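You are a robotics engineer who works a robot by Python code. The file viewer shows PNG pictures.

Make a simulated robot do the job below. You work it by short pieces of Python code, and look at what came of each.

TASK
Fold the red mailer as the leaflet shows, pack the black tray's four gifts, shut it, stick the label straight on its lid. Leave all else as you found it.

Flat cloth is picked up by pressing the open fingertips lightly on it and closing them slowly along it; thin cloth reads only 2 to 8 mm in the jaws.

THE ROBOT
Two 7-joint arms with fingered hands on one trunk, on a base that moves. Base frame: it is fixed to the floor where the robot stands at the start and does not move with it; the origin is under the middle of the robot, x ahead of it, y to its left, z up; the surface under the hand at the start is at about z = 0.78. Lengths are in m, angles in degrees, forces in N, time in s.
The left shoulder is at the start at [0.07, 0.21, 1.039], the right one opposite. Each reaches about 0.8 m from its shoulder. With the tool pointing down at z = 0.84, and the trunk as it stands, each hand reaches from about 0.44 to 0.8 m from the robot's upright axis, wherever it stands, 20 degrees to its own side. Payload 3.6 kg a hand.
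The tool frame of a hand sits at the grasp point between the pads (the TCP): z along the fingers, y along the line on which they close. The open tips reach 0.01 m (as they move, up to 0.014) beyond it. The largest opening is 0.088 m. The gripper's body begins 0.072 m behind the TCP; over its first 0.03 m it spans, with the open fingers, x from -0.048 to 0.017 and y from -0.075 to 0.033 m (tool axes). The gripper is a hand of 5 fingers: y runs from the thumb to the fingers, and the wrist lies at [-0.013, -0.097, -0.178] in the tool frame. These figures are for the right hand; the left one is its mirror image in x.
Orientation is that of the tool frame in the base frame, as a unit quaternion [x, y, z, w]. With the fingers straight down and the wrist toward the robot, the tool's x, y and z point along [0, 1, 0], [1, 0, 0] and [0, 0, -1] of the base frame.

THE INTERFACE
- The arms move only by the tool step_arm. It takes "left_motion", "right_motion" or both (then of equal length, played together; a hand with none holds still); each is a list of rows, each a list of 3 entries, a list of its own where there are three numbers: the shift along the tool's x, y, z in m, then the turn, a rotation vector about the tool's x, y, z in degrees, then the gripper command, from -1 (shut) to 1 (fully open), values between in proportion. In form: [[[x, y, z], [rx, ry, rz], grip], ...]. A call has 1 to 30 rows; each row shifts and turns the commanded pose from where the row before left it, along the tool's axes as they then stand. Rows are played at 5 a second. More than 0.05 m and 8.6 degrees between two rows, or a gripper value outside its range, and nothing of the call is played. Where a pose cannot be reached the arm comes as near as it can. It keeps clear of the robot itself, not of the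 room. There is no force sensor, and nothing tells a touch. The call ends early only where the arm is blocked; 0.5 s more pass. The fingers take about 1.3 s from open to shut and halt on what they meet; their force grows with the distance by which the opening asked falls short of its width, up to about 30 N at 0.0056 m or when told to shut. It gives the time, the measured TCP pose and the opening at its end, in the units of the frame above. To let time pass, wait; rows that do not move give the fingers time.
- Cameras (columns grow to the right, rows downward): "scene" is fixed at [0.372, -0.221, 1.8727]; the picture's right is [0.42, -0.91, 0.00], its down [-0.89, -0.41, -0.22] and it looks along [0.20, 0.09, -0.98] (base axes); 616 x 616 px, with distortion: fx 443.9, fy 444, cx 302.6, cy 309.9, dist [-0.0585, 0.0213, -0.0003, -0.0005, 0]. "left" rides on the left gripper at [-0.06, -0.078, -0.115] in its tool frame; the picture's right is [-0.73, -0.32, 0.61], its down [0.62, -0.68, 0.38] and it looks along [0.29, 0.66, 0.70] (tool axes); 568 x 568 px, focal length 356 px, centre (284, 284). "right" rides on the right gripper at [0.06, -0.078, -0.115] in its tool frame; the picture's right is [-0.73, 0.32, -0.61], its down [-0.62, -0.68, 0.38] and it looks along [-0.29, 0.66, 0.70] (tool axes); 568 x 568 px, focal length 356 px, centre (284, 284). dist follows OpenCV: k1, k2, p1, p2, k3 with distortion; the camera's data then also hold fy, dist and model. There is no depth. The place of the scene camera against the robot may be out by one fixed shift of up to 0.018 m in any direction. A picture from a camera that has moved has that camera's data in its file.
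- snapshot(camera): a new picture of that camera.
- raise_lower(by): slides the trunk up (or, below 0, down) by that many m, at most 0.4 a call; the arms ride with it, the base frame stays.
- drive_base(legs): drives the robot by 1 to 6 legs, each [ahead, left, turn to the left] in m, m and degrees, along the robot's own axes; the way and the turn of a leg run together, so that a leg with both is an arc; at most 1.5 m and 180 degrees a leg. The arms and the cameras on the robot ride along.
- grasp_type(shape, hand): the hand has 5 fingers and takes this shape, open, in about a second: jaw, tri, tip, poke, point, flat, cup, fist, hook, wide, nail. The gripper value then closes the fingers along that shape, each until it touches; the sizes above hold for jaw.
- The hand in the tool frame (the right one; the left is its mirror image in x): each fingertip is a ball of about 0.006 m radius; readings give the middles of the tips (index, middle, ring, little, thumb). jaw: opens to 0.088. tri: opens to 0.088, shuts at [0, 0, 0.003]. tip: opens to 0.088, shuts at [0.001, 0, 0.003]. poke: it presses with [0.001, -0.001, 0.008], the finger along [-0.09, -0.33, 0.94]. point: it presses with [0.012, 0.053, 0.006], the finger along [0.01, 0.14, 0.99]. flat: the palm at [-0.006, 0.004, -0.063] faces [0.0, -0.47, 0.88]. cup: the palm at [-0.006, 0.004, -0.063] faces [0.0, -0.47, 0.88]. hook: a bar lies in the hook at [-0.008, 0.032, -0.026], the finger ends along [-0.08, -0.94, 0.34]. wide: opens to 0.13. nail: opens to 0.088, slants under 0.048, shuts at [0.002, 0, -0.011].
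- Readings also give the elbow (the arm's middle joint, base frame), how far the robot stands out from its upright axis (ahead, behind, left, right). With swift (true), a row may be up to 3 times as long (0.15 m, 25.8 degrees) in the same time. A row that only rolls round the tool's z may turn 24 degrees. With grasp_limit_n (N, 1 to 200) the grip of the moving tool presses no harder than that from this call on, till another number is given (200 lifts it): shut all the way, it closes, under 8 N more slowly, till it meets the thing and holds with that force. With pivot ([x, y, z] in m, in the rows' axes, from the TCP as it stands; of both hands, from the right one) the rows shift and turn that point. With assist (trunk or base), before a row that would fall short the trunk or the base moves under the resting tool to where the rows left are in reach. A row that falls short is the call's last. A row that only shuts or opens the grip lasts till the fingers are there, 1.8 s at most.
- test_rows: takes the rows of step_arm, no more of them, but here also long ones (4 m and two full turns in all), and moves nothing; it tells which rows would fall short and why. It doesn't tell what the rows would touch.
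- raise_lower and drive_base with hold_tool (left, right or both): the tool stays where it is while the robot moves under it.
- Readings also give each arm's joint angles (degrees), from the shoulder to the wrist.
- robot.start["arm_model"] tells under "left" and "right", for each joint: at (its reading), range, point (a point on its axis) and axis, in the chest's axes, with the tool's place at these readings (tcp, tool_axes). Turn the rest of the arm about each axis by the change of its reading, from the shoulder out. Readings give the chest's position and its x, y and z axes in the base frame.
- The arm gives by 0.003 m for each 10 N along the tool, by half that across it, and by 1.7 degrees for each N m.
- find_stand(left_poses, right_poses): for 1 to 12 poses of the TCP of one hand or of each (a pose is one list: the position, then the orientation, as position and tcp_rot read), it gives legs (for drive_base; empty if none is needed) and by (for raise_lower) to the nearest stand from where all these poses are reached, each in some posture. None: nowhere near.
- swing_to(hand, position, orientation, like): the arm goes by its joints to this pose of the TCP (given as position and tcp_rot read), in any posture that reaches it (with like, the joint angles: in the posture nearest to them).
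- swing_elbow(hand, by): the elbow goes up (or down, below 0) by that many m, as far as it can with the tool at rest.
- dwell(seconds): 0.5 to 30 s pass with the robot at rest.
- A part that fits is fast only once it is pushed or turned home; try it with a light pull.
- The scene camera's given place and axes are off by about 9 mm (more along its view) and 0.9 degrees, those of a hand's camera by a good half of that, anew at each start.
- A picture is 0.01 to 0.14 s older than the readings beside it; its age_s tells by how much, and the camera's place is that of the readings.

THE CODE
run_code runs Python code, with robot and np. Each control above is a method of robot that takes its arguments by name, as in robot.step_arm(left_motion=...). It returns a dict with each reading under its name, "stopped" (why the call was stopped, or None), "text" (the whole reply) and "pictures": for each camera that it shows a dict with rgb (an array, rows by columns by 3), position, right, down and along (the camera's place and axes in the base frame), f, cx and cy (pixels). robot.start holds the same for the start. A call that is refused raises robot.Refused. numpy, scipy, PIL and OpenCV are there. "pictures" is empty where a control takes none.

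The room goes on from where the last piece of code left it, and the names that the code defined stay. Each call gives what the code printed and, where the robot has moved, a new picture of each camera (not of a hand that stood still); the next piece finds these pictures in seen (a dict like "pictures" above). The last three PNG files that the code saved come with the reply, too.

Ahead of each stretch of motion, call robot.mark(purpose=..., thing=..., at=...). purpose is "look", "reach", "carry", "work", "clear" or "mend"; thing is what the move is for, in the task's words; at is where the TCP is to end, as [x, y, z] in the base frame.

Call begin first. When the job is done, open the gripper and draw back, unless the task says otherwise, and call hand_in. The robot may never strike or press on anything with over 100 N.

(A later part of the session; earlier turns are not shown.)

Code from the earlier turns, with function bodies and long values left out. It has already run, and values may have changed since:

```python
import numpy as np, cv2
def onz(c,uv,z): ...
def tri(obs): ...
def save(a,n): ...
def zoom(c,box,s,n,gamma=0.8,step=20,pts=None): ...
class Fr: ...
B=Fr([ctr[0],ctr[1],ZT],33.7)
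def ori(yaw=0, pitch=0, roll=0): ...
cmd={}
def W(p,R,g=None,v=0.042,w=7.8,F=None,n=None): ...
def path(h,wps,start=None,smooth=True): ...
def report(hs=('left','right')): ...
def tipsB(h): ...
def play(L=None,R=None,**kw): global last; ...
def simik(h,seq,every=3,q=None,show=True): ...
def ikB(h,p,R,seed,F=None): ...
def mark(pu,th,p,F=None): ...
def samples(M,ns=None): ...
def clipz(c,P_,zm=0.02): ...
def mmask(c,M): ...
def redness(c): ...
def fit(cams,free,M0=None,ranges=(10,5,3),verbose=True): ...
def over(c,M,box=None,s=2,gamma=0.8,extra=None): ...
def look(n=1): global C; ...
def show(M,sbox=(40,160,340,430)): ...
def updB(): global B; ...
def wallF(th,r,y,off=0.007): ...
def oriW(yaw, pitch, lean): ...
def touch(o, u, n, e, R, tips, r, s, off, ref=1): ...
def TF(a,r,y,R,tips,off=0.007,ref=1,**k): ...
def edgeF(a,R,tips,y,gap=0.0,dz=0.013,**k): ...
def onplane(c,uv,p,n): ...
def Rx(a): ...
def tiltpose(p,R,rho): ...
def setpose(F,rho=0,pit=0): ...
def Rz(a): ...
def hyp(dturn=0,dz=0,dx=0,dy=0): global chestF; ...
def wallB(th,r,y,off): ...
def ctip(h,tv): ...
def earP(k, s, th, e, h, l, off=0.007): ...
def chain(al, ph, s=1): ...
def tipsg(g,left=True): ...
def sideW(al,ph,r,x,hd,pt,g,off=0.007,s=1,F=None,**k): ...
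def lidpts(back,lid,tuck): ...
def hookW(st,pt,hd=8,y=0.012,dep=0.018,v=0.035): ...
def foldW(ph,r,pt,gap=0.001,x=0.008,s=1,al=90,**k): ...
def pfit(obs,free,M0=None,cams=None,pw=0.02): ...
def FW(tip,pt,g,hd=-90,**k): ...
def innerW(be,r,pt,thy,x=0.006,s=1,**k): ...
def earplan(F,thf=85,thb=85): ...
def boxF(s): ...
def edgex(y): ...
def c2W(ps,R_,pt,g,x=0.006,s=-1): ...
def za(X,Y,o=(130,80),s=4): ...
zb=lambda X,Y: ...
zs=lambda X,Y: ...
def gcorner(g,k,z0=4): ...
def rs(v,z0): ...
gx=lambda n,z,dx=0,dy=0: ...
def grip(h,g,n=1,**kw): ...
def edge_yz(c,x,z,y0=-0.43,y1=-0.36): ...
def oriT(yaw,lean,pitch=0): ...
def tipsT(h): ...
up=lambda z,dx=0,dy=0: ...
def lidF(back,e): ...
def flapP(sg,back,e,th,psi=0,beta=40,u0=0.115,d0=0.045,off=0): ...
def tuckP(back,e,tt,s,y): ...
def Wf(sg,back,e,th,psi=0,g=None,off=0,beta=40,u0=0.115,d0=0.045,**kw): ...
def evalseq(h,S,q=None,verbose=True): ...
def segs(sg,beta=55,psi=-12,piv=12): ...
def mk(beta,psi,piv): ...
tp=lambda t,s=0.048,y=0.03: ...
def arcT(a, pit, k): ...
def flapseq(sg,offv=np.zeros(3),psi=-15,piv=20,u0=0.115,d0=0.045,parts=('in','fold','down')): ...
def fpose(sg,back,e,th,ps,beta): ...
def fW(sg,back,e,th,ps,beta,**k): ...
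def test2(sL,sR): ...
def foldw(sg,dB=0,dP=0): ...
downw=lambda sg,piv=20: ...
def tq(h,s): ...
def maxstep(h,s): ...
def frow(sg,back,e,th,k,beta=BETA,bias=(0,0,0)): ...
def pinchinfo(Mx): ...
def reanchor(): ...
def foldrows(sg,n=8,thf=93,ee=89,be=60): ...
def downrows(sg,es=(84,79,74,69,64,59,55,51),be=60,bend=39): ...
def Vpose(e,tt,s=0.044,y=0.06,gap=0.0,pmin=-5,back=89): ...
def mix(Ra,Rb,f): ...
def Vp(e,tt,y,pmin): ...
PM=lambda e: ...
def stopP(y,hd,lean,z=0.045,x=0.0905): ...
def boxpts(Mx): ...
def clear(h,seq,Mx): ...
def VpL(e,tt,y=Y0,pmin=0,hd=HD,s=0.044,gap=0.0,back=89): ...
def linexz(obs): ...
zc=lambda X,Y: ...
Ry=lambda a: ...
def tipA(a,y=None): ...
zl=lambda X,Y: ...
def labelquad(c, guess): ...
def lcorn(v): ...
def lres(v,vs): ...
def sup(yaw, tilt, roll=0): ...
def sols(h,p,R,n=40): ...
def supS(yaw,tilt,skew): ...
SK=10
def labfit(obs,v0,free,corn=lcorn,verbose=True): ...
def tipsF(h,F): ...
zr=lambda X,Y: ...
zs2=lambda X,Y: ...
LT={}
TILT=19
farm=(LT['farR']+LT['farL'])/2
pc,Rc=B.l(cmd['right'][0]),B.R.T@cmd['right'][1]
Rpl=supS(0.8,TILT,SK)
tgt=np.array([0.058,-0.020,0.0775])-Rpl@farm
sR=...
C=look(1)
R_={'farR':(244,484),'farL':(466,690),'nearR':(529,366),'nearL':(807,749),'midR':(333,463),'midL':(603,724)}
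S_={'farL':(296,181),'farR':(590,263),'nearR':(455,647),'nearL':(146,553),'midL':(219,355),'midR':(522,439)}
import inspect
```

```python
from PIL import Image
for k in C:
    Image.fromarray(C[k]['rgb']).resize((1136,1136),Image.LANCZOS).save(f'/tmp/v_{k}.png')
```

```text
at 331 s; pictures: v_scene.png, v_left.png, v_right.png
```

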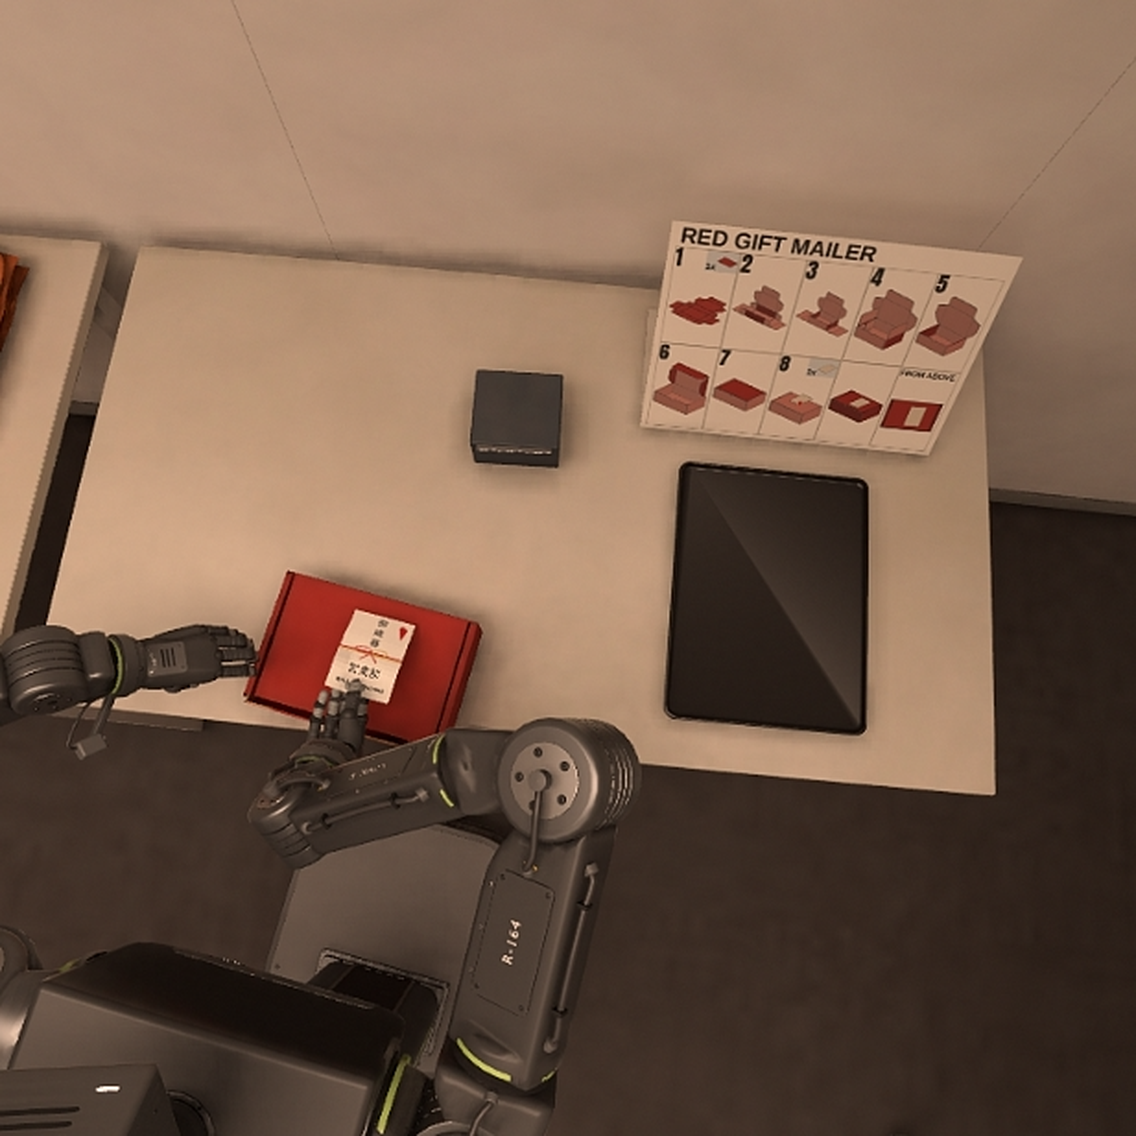

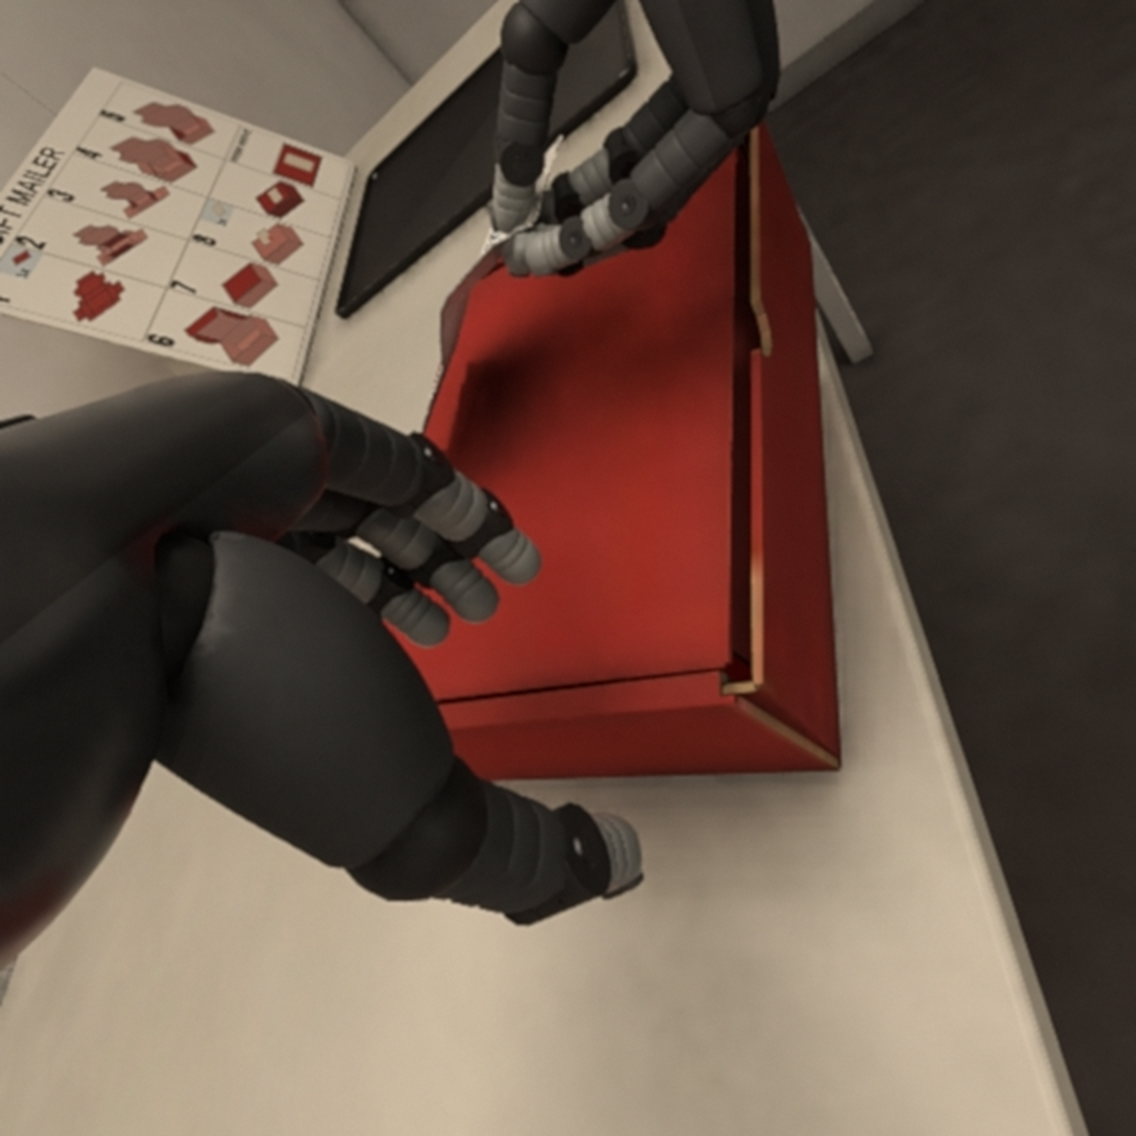

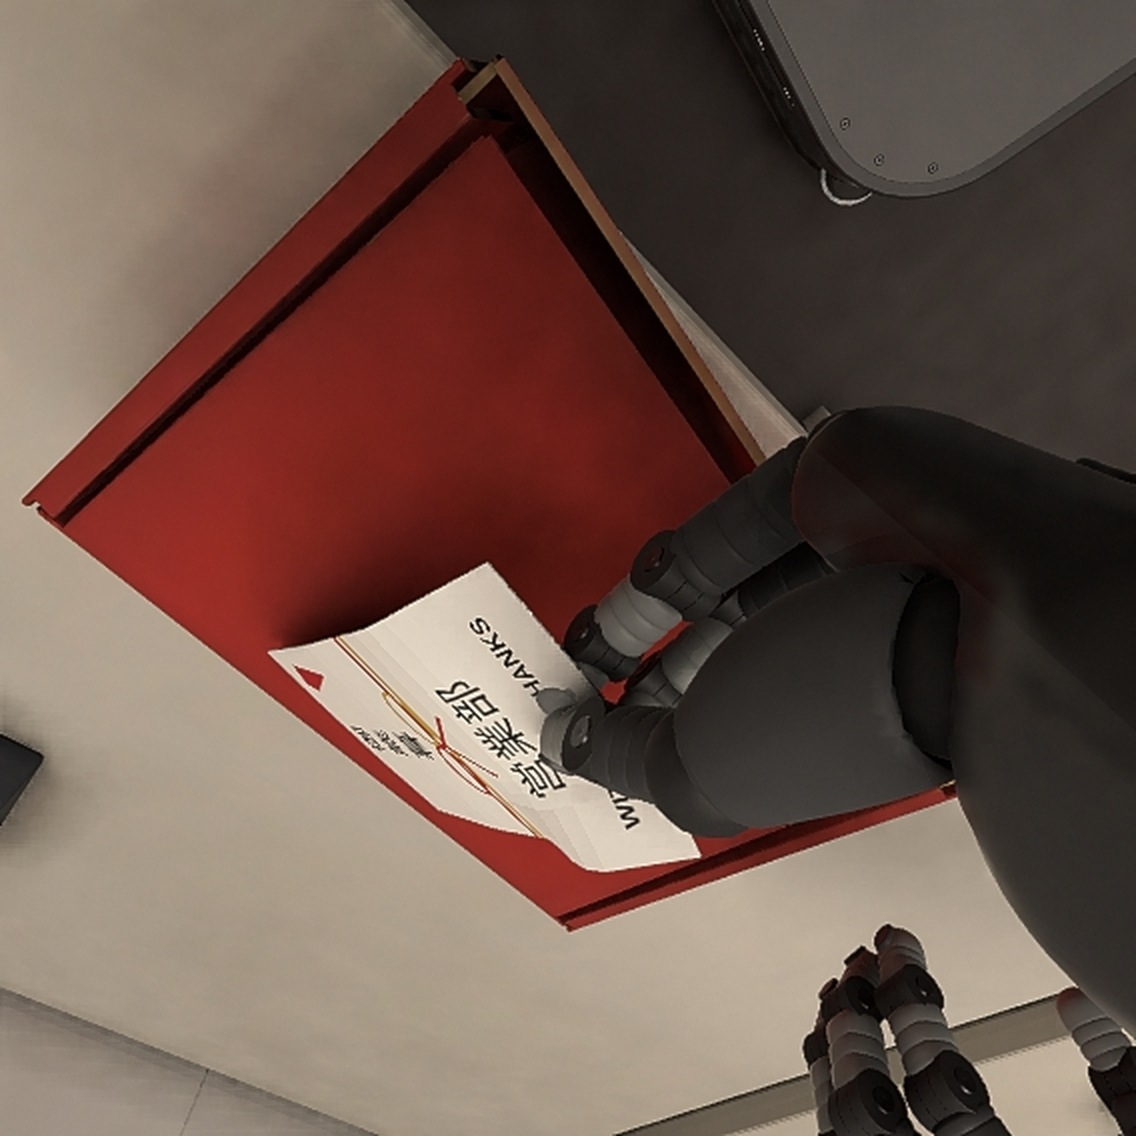

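```python
from scipy.spatial.transform import Rotation as Ro
print(type(Rpl), type(cmd['right'][1]))
print(np.round(B.l(cmd['right'][0])*1000,1))
Rm = Rpl if isinstance(Rpl,np.ndarray) else Rpl.as_matrix()
print(np.round(Rm,3))
print(robot.start['arm_model']['right'].keys() if hasattr(robot.start['arm_model']['right'],'keys') else '')
import inspect
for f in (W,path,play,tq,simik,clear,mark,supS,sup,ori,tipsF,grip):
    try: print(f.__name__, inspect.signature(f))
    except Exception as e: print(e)
am=robot.start['arm_model']['right']
print([j['range'] for j in am['joints']] if 'joints' in am else am)
```

```text
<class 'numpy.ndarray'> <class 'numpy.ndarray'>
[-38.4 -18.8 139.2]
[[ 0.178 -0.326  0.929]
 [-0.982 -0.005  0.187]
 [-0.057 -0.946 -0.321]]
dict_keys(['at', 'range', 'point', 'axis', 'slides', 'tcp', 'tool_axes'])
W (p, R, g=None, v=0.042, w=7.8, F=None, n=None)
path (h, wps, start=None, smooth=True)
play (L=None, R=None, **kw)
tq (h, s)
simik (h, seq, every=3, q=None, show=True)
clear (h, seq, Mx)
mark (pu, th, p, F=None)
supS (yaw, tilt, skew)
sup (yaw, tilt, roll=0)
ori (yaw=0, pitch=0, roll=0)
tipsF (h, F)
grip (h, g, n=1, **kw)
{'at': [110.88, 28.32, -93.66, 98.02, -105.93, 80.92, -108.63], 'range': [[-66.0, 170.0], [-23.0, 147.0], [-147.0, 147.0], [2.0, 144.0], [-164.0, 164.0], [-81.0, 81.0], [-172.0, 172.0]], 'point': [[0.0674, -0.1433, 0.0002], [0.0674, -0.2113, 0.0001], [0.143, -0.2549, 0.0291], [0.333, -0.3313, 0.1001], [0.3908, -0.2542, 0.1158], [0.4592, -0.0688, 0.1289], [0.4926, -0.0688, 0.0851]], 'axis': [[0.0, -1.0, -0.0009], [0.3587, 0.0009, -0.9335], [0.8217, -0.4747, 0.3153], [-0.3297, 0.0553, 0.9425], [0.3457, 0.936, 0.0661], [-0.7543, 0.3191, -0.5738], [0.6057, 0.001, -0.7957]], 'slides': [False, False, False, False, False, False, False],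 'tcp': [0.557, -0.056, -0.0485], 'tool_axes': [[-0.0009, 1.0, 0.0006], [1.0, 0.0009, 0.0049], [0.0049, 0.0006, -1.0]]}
at 331 s; pictures: none, as the robot has not moved
```

```python
def Rx_(a): return Ro.from_euler('x',a,degrees=True).as_matrix()
def Rz_(a): return Ro.from_euler('z',a,degrees=True).as_matrix()
print(np.round(B.R.T@cmd['right'][1],3))
for roll in (-5,-7):
    Rn=Rz_(-0.7)@Rx_(roll)@Rpl
    s=path('right',[W((-0.036,-0.0185,0.131),Rn,v=0.01,w=3),W((-0.041,-0.0185,0.108),Rn,v=0.01)])
    print(len(s), type(s[0]), np.round(B.l(s[-1][0])*1000,1))
    print(tq('right',s)[:200])
    simik('right',s,2)
    tp=tipsg(-1,False)
    print(np.round((np.array(tp)@Rn.T)*1000,1))
```

```text
[[ 0.178 -0.326  0.929]
 [-0.982 -0.005  0.187]
 [-0.057 -0.946 -0.321]]
5 <class 'tuple'> [-41.  -18.5 108. ]
every row is in reach
right fingertips at the last pose, as now bent (base frame): [[0.352, -0.001, 0.884], [0.347, 0.016, 0.886], [0.342, 0.026, 0.889], [0.328, 0.035, 0.89], [0.352, 0.006, 0.892]]
0 [ 108.    2. -120.  125.   55.  -72.  -55.] e0.0 a0.0 m9 elb [ -79. -256.  449.] wr [-173.  -32.  286.]
2 [ 111.   -3. -123.  123.   58.  -69.  -53.] e0.0 a0.0 m12 elb [ -84. -234.  460.] wr [-172.  -24.  276.]
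4 [ 108.   -4. -125.  123.   55.  -69.  -51.] e0.0 a0.0 m11 elb [ -82. -226.  448.] wr [-177.  -24.  259.]
min margin 9.4 bad 0
[[  1.7  -5.   -6.5]
 [ -0.7   8.8  -6.9]
 [ -5.8  22.2  -6.3]
 [-17.9  33.4  -5.2]
 [  5.1   1.    5.6]]
5 <class 'tuple'> [-41.  -18.5 108. ]
every row is in reach
right fingertips at the last pose, as now bent (base frame): [[0.352, -0.001, 0.885], [0.347, 0.015, 0.885], [0.341, 0.026, 0.888], [0.328, 0.035, 0.889], [0.352, 0.006, 0.892]]
0 [ 108.    2. -120.  125.   56.  -72.  -55.] e0.0 a0.0 m9 elb [ -79. -255.  451.] wr [-173.  -31.  288.]
2 [ 112.   -4. -123.  122.   60.  -69.  -54.] e0.0 a0.0 m12 elb [ -87. -227.  466.] wr [-172.  -19.  279.]
4 [ 109.   -6. -125.  122.   57.  -69.  -52.] e0.0 a0.0 m11 elb [ -84. -219.  451.] wr [-177.  -19.  259.]
min margin 9.5 bad 0
[[  1.7  -5.2  -6.3]
 [ -0.7   8.6  -7.2]
 [ -5.8  21.9  -7.1]
 [-17.9  33.2  -6.4]
 [  5.1   1.2   5.5]]
at 331 s; pictures: scene
```

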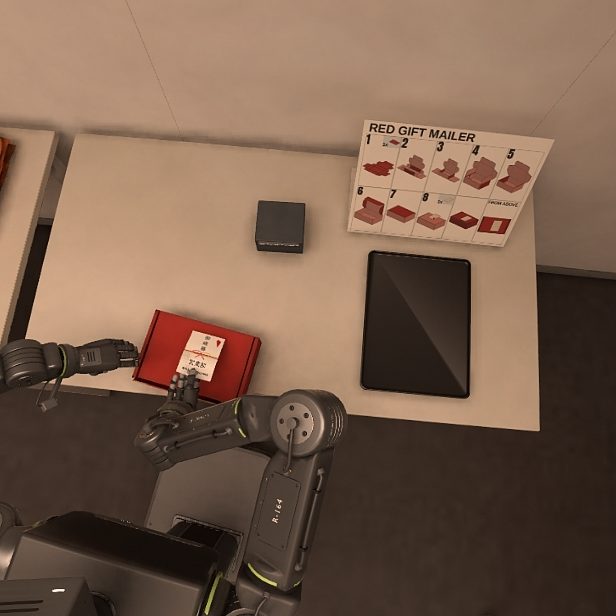

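```python
Rn=Rz_(-0.7)@Rx_(-7)@Rpl
s=path('right',[W((-0.036,-0.0185,0.132),Rn,v=0.01,w=3)])
mark('carry','label',(-0.036,-0.0185,0.132))
play(R=s)
report()
C=look(1)
for k in ('left','right'):
    Image.fromarray(C[k]['rgb']).resize((1136,1136),Image.LANCZOS).save(f'/tmp/v_{k}.png')
Image.fromarray(C['scene']['rgb'][310:400,160:250]).resize((1080,1080),Image.BICUBIC).save('/tmp/v_scene.png')
```

```text
t 332.2 rows 3
right tcp [-37.9 -20.2 129.1] ypr [-170.3  -70.     3.7] err [-1.9 -1.7 -2.9] aerr [-0.   0.   0.1] open 0.0 q [ 108   -1 -120  124   59  -74  -56]
left tcp [-67.2 139.6 132.5] ypr [-59.9   2.9  -0.1] err [0.4 1.1 0.9] aerr [0. 0. 0.] open 0.0564 q [ 47  80 -58 134  86 -48 -12]
right tcp [-37.9 -20.2 129.1] ypr [-170.3  -70.     3.7] err [-1.9 -1.7 -2.9] aerr [-0.   0.   0.1] open 0.0 q [ 108   -1 -120  124   59  -74  -56]
at 332 s; pictures: scene, right, v_left.png, v_right.png, v_scene.png
```

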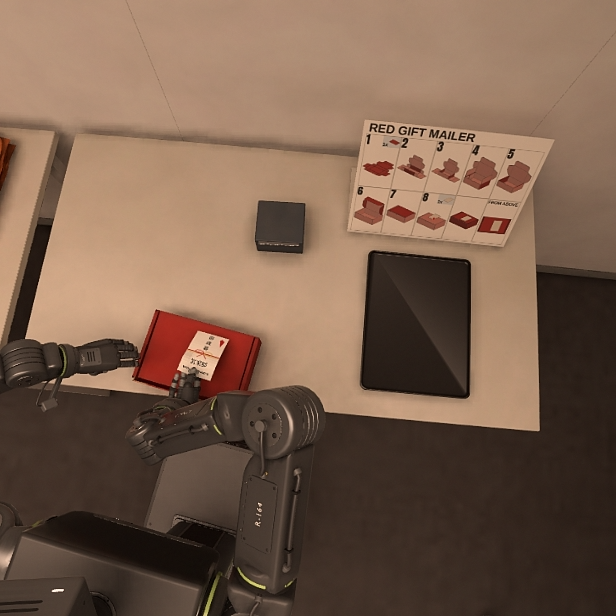

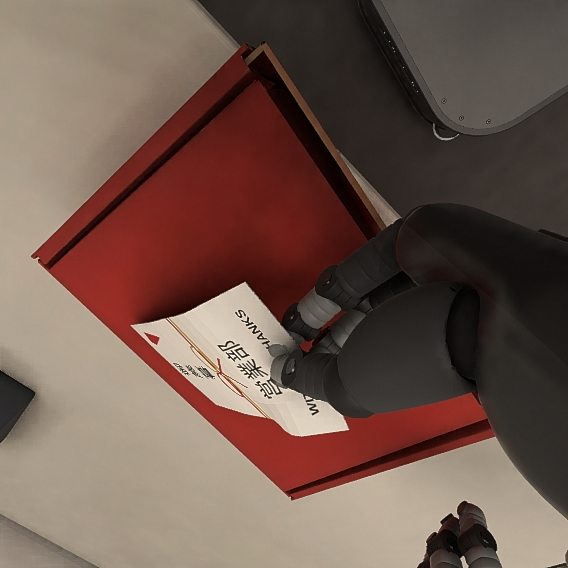

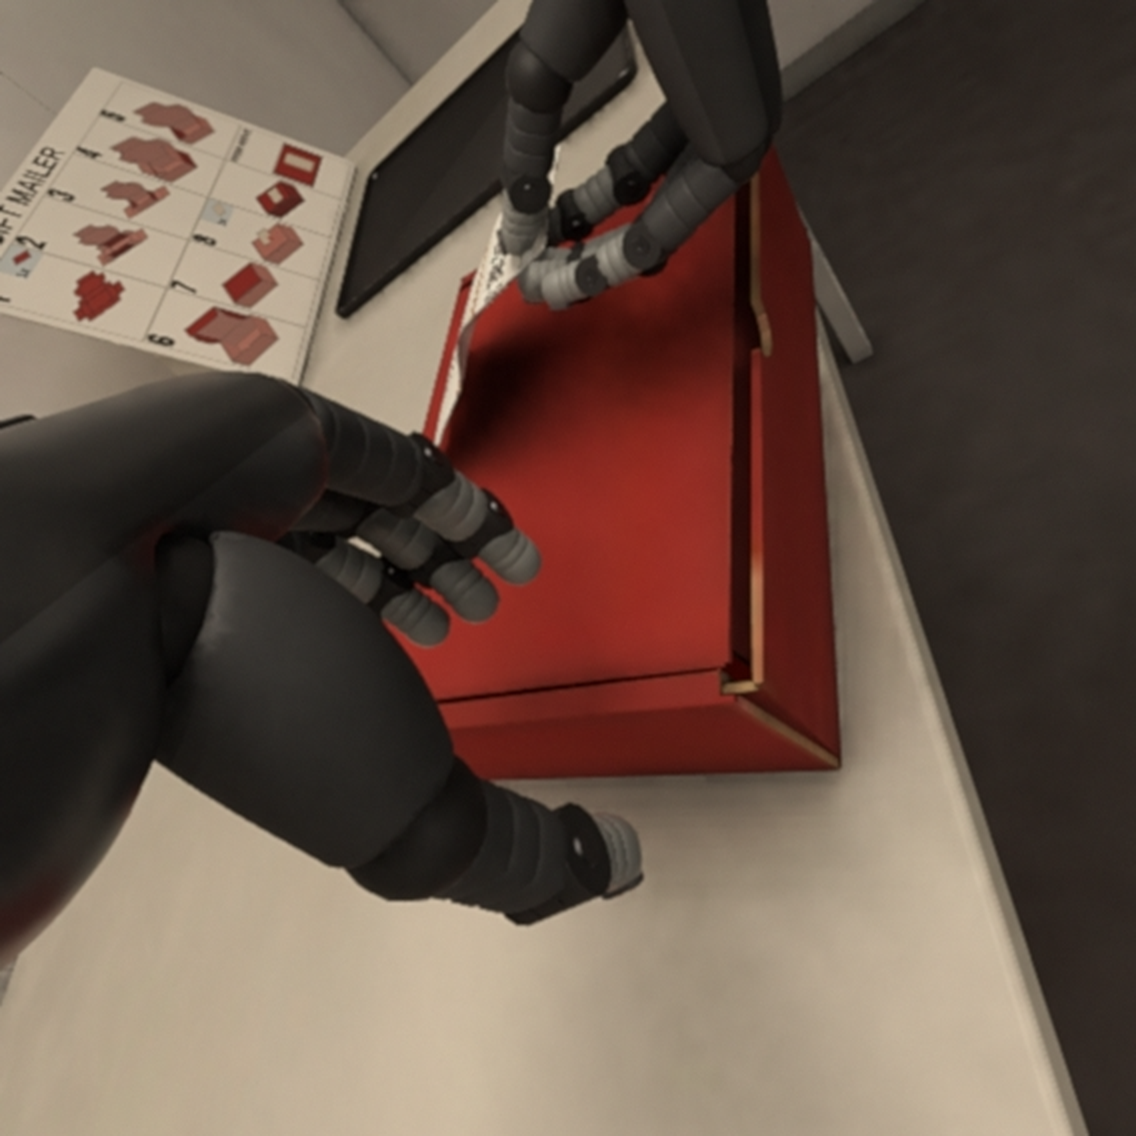

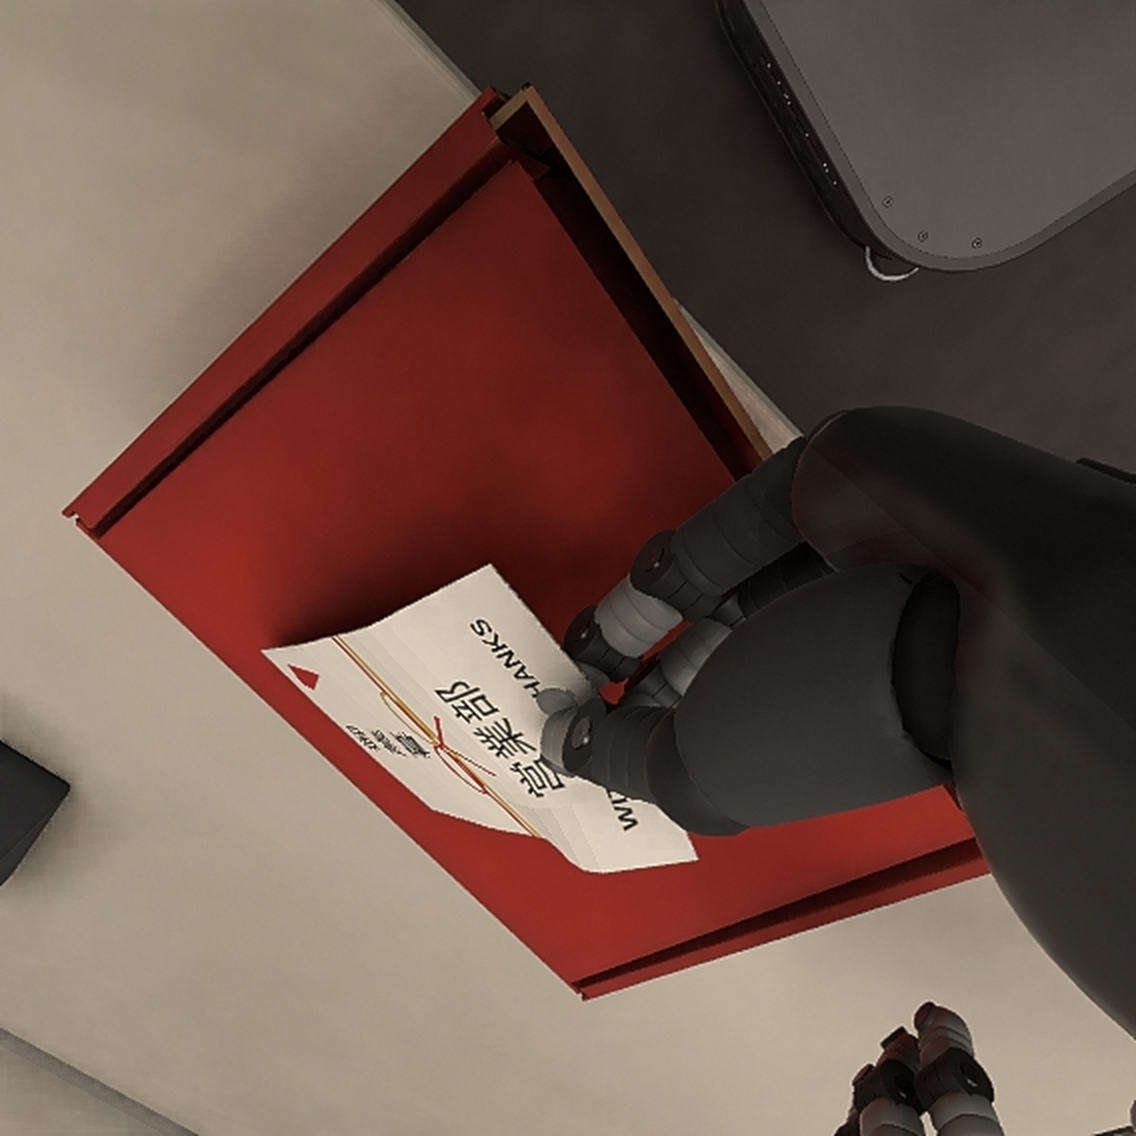

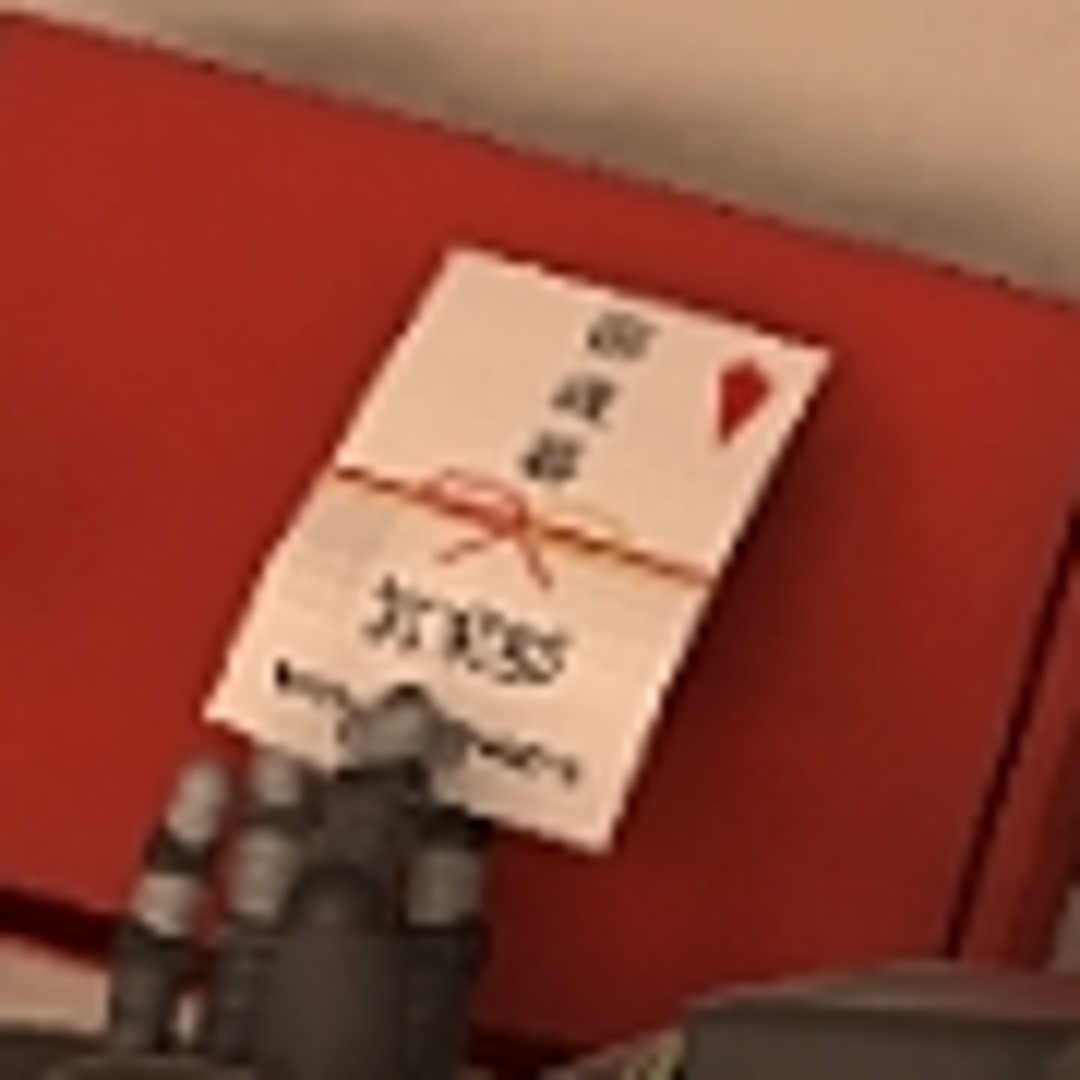

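```python
R_={'farR':(262,651),'farL':(431,809),'nearR':(491,564),'nearL':(697,858),'midR':(335,636),'midL':(542,838),'lidBR':(97,537),'lidBL':(578,984),'lidFR':(517,160)}
S_={'farL':(453,246),'farR':(833,351),'nearR':(607,855),'nearL':(203,716),'midL':(333,472),'midR':(714,580)}
P={}
for k in S_:
    r=tri([(C['right'],za(*R_[k],(0,0),2)),(C['scene'],za(*S_[k],(160,310),12))])
    P[k]=B.l(r[0])*1000
    print(k,np.round(P[k],1),np.round(r[1],1).tolist())
def yawof(a,b): d=P[b]-P[a]; return np.degrees(np.arctan2(d[1],d[0])), np.linalg.norm(d)
print('R',yawof('nearR','farR'),'L',yawof('nearL','farL'),'far',yawof('farR','farL'),'mid',yawof('midR','midL'),'near',yawof('nearR','nearL'))
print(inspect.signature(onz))
```

```text
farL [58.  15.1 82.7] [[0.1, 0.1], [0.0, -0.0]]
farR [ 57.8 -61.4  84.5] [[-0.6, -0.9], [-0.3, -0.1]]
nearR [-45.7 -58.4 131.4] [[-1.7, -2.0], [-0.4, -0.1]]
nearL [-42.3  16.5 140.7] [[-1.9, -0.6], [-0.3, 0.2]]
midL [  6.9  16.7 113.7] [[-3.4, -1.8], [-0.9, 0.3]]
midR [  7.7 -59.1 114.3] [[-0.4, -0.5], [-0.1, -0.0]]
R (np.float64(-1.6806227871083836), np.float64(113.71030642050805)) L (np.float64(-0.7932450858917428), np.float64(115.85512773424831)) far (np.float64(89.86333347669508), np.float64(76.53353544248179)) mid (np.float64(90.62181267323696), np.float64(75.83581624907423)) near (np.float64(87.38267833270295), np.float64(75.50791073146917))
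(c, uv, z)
at 332 s; pictures: none, as the robot has not moved
```

```python
Rn2=Rz_(0.4)@Rn
sR=path('right',[W((-0.036,-0.0163,0.1285),Rn2,n=1),W((-0.036,-0.0163,0.1245),Rn2,n=1),W((-0.0388,-0.0163,0.117),Rn2,n=2),W((-0.0410,-0.0163,0.110),Rn2,n=2)],smooth=False)
RL=ori(-75,-2,4)
sL=path('left',[W((0.022,0.038,0.118),RL,g=-1,n=6)])
print(len(sR),len(sL))
print(np.round((np.array(tipsg(-1,True))@RL.T)*1000,1))
print(test2(sL,sR)[:300])
simik('left',sL,2)
s2=path('left',[W((0.030,-0.020,0.095),RL),W((0.030,-0.020,0.083),RL),W((0.030,-0.052,0.083),RL),W((0.030,0.012,0.083),RL),W((-0.05,0.012,0.083),RL),W((-0.05,-0.052,0.083),RL)],start=sL[-1],smooth=False)
print(tq('left',sL+s2)[:300])
simik('left',sL+s2,2)
```

```text
6 6
[[-3.1 -6.9 -3.5]
 [10.4 -3.3 -2.6]
 [23.7  0.2  1.4]
 [36.2  1.1 12.2]
 [-1.7  6.9 -2.7]]
every row is in reach
left fingertips at the last pose, as now bent (base frame): [[0.412, 0.039, 0.896], [0.426, 0.046, 0.897], [0.437, 0.051, 0.901], [0.449, 0.055, 0.912], [0.387, 0.106, 0.9]]
right fingertips at the last pose, as now bent (base frame): [[0.352, 0.002, 0.887], [0.347, 0.018, 0.88
0 [ 49.  73. -59. 130.  84. -52. -13.] e0.0 a0.0 m13 elb [-291.  432.  306.] wr [-91. 218. 304.]
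2 [ 55.  62. -62. 124.  81. -58. -14.] e0.0 a0.0 m20 elb [-242.  406.  283.] wr [-55. 182. 302.]
4 [ 61.  53. -68. 116.  81. -61. -17.] e0.0 a0.0 m20 elb [-198.  375.  277.] wr [-19. 144. 300.]
5 [ 64.  48. -71. 111.  81. -61. -19.] e0.0 a0.0 m19 elb [-178.  358.  279.] wr [ -2. 125. 300.]
min margin 14.0 bad 0
every row is in reach
left fingertips at the last pose, as now bent (base frame): [[0.356, -0.061, 0.861], [0.37, -0.055, 0.862], [0.381, -0.05, 0.866], [0.393, -0.045, 0.877], [0.331, 0.005, 0.865]]
0 [ 49.  73. -59. 130.  84. -52. -13.] e0.0 a0.0 m13 elb [-291.  432.  306.] wr [-91. 218. 304.]
2 [ 55.  62. -62. 124.  81. -58. -14.] e0.0 a0.0 m20 elb [-242.  406.  283.] wr [-55. 182. 302.]
4 [ 61.  53. -68. 116.  81. -61. -17.] e0.0 a0.0 m20 elb [-198.  375.  277.] wr [-19. 144. 300.]
6 [ 65.  42. -74. 108.  77. -59. -15.] e0.0 a0.0 m21 elb [-157.  333.  272.] wr [  3.  89. 285.]
8 [ 66.  35. -78. 104.  73. -57. -11.] e0.0 a0.0 m24 elb [-137.  301.  263.] wr [  6.  47. 265.]
10 [ 65.  46. -79. 113.  75. -55. -13.] e0.0 a0.0 m26 elb [-171.  350.  274.] wr [-19.  99. 265.]
12 [ 64.  47. -82. 124.  65. -56.   0.] e0.0 a0.0 m19 elb [-173.  350.  270.] wr [-74.  75. 265.]
13 [ 66.  39. -83. 122.  62. -58.   6.] e0.0 a0.0 m22 elb [-149.  318.  264.] wr [-74.  35. 265.]
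min margin 14.0 bad 0
at 332 s; pictures: scene
```

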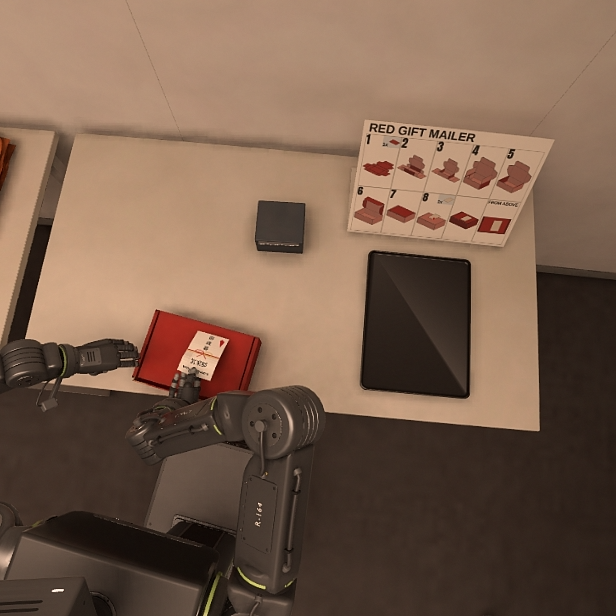

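```python
RL=ori(-75,0,-3)
print(np.round((np.array(tipsg(-1,True))@RL.T)*1000,1))
sL=path('left',[W((0.022,0.038,0.118),RL,g=-1,n=6)])
print(test2(sL,sR)[:30])
mark('carry','label',(-0.041,-0.0163,0.110))
play(L=sL,R=sR)
C=look(1)
def show3():
    for k in ('left','right'):
        Image.fromarray(C[k]['rgb']).resize((1136,1136),Image.LANCZOS).save(f'/tmp/v_{k}.png')
    Image.fromarray(C['scene']['rgb'][310:400,160:250]).resize((1080,1080),Image.BICUBIC).save('/tmp/v_scene.png')
show3()
```

```text
[[-3.4 -7.1 -2.7]
 [10.1 -3.5 -3.5]
 [23.7  0.1 -1.2]
 [37.3  1.7  8.1]
 [-2.   6.7 -3. ]]
every row is in reach
left fin
t 334.0 rows 6
left tcp [ 22.5  40.5 118.5] ypr [-74.7   0.   -3.1] err [0.5 2.5 0.5] aerr [-0.   0.   0.3] open 0.0075 q [ 58  47 -62 108  88 -66 -23]
right tcp [-43.4 -17.2 106.6] ypr [-169.9  -69.8    3.7] err [-2.4 -0.9 -3.4] aerr [-0.1  0.2  0.1] open 0.0 q [ 102   -1 -120  123   54  -77  -56]
at 334 s; pictures: scene, right, left, v_left.png, v_right.png, v_scene.png
```

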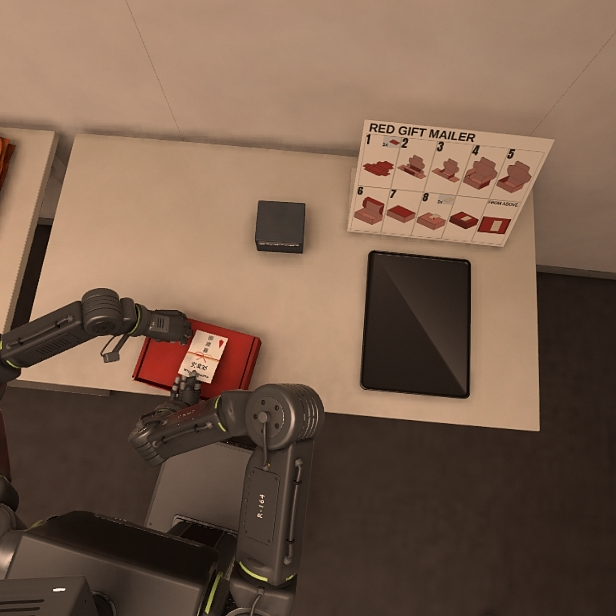

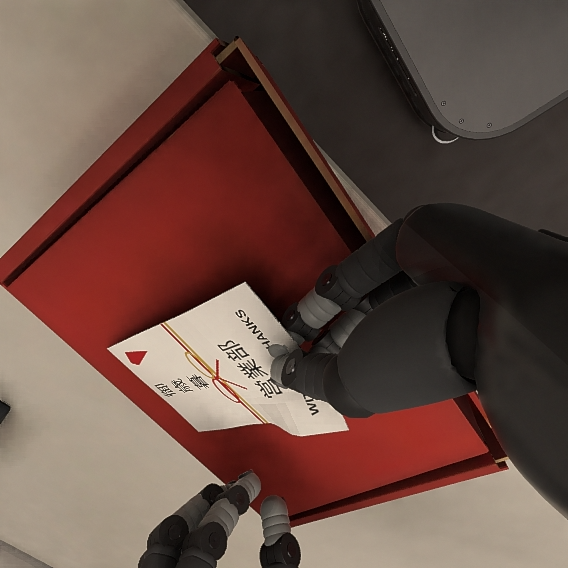

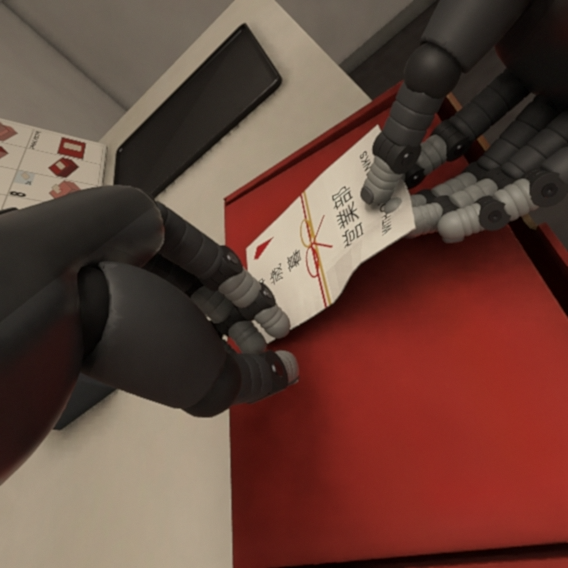

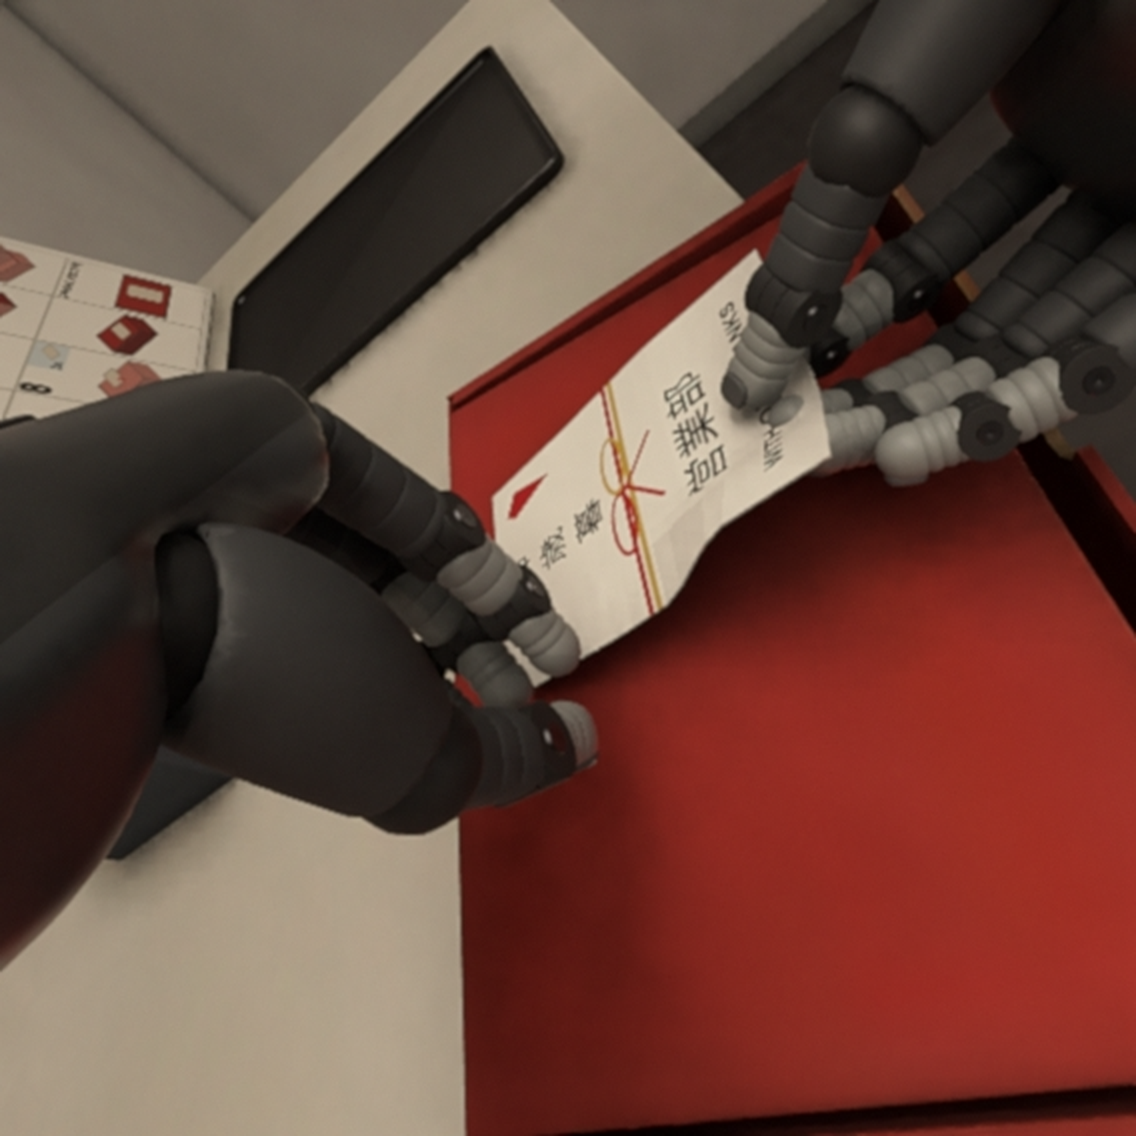

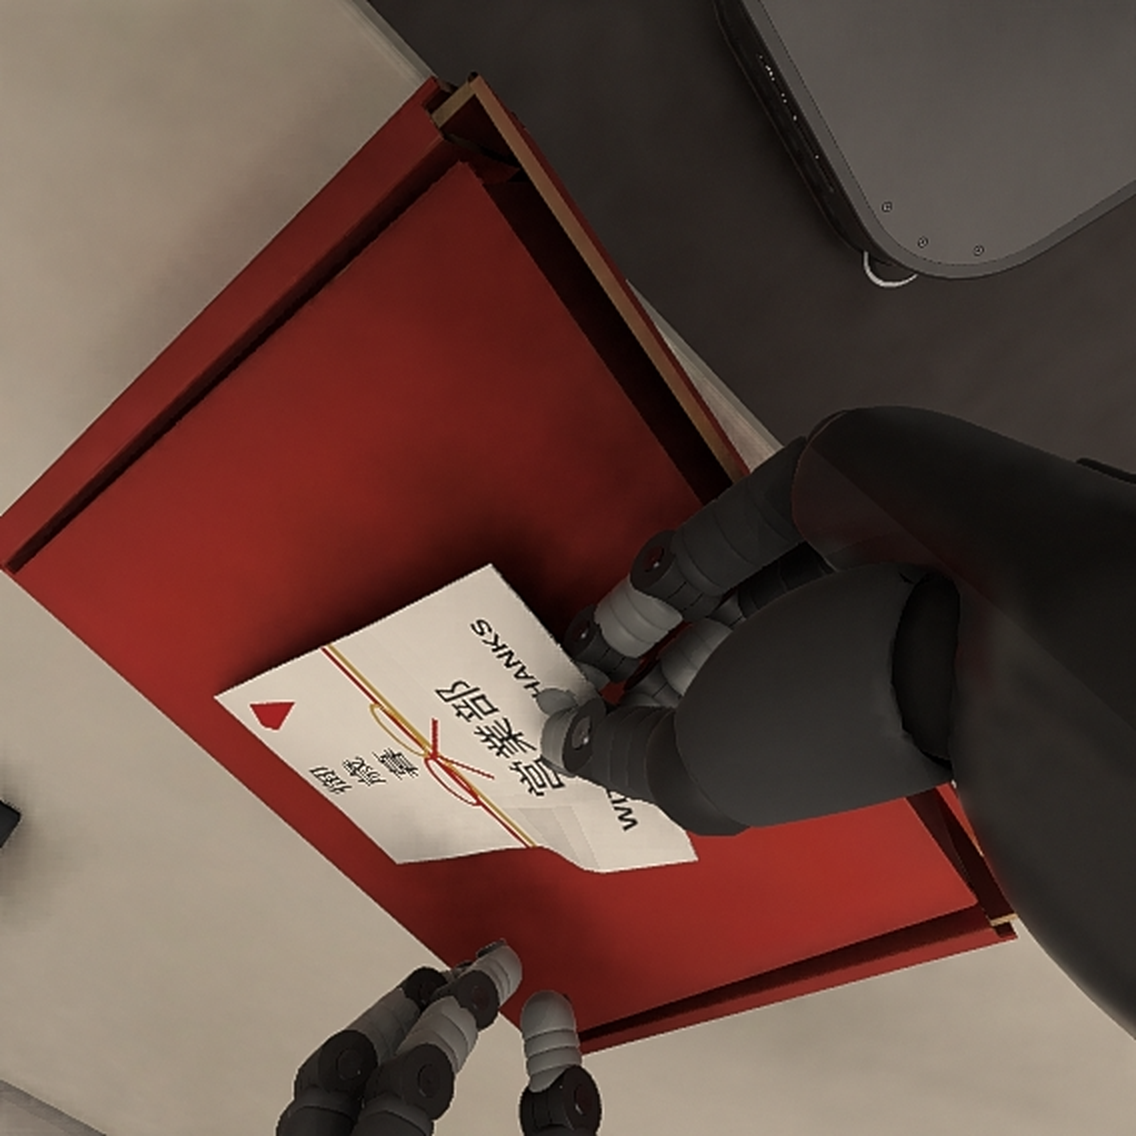

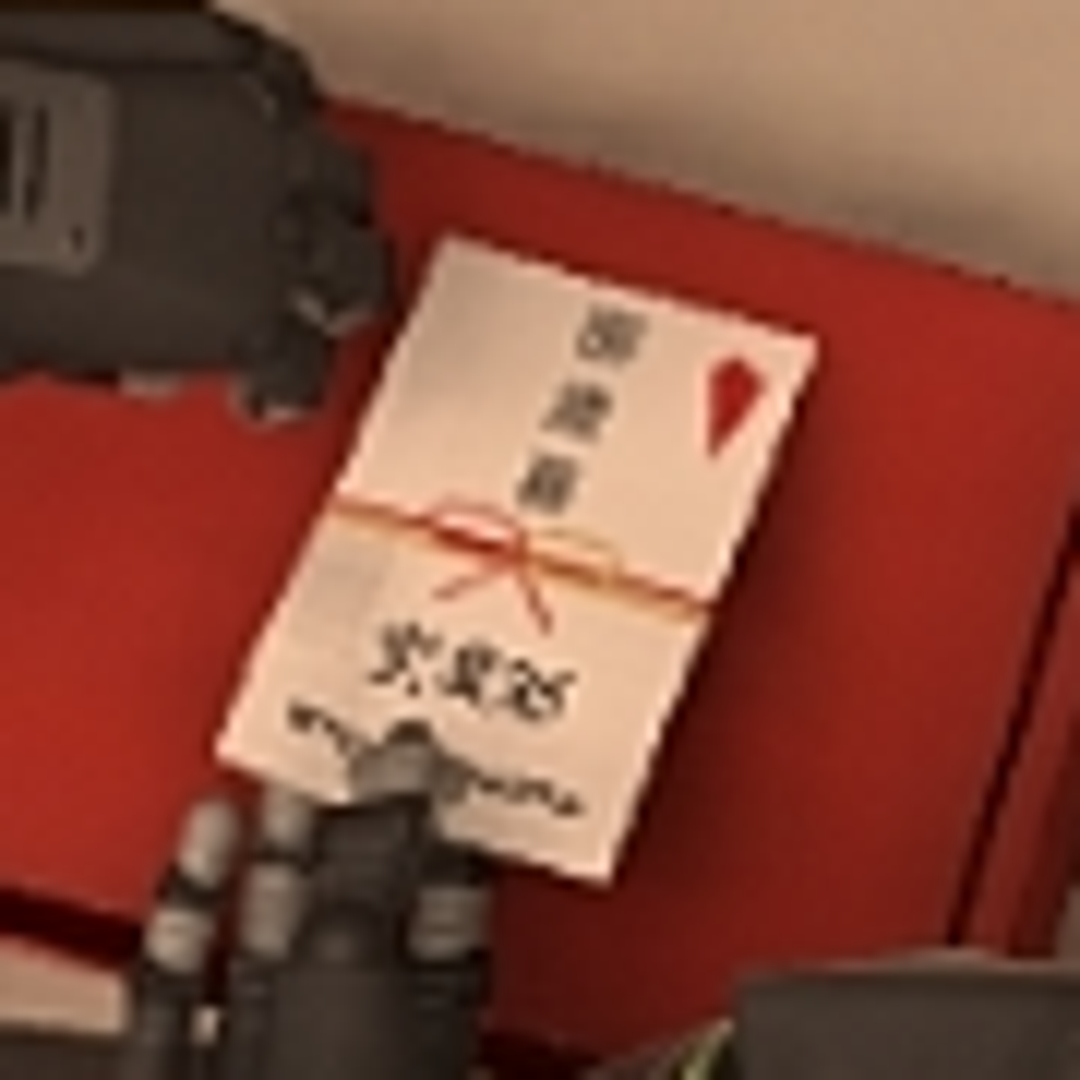

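```python
R_={'farR':(215,696),'farL':(397,863),'nearR':(491,564),'nearL':(697,858),'midR':(325,646),'midL':(535,847)}
S_={'farL':(445,235),'farR':(821,341),'nearR':(607,887),'nearL':(214,757),'midL':(333,503),'midR':(714,610)}
L_={'farL':(535,687),'farR':(492,498),'nearR':(755,249),'nearL':(831,456),'midL':(658,612),'midR':(605,387)}
for k in S_:
    r=tri([(C['right'],za(*R_[k],(0,0),2)),(C['scene'],za(*S_[k],(160,310),12)),(C['left'],za(*L_[k],(0,0),2))])
    P[k]=B.l(r[0])*1000
    print(k,np.round(P[k],1),np.round(r[1],1).tolist())
print('R',yawof('nearR','farR'),'L',yawof('nearL','farL'),'far',yawof('farR','farL'),'mid',yawof('midR','midL'),'near',yawof('nearR','nearL'))
```

```text
farL [55.  16.4 79.6] [[0.9, -3.2], [0.1, 2.2], [-10.1, 5.7]]
farR [ 58.1 -58.4  80.5] [[-2.2, -0.4], [-0.2, 0.6], [-0.7, 1.7]]
nearR [-52.4 -56.5 112. ] [[-3.0, -0.3], [-0.4, 0.6], [-1.0, 1.6]]
nearL [-49.5  17.6 119.8] [[-2.0, 0.7], [-0.2, 0.7], [-1.8, 1.9]]
midL [ 1.2 18.8 94.9] [[-3.3, -0.9], [-0.6, 1.0], [-2.0, 2.4]]
midR [  1.4 -57.5  97.8] [[-2.7, -0.7], [-0.4, 0.9], [-1.8, 2.3]]
R (np.float64(-0.964542282156514), np.float64(114.89295378257188)) L (np.float64(-0.6505775979463226), np.float64(111.98710231332318)) far (np.float64(92.3537122031325), np.float64(74.84742106910436)) mid (np.float64(90.15851106549722), np.float64(76.36454357761072)) near (np.float64(87.76900903196805), np.float64(74.57473760259435))
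at 334 s; pictures: none, as the robot has not moved
```

```python
sL=path('left',[W((0.036,-0.005,0.112),RL,n=2),W((0.042,-0.022,0.099),RL,n=1),W((0.042,-0.022,0.089),RL,n=1),W((0.042,-0.022,0.0835),RL,n=2)],smooth=False)
sR=path('right',[W((-0.0410,-0.0163,0.110),Rn2,n=3),W((-0.0397,-0.0163,0.110),Rn2,n=3)],smooth=False)
print(len(sL),len(sR),test2(sL,sR)[:30])
mark('work','label',(0.042,-0.022,0.0835))
play(L=sL,R=sR)
C=look(1); show3()
print(tipsB('left'))
```

```text
6 6 every row is in reach
left fin
t 335.6 rows 6
left tcp [ 41.8 -20.9  87.4] ypr [-74.7   0.3  -3. ] err [-0.2  1.1  3.9] aerr [-0.3 -0.1  0.3] open 0.0002 q [ 59  36 -67  99  81 -63 -21]
right tcp [-42.5 -18.1 106.5] ypr [-169.8  -69.9    3.6] err [-2.8 -1.8 -3.5] aerr [-0.   0.1  0.2] open 0.0 q [ 102   -1 -121  122   54  -77  -56]
[[ 38.7 -25.5  84.7]
 [ 50.7 -19.7  85.1]
 [ 64.7 -18.3  85.8]
 [ 77.8 -15.3  95.2]
 [ 41.9 -16.8  85.9]]
at 336 s; pictures: scene, left, v_left.png, v_right.png, v_scene.png
```

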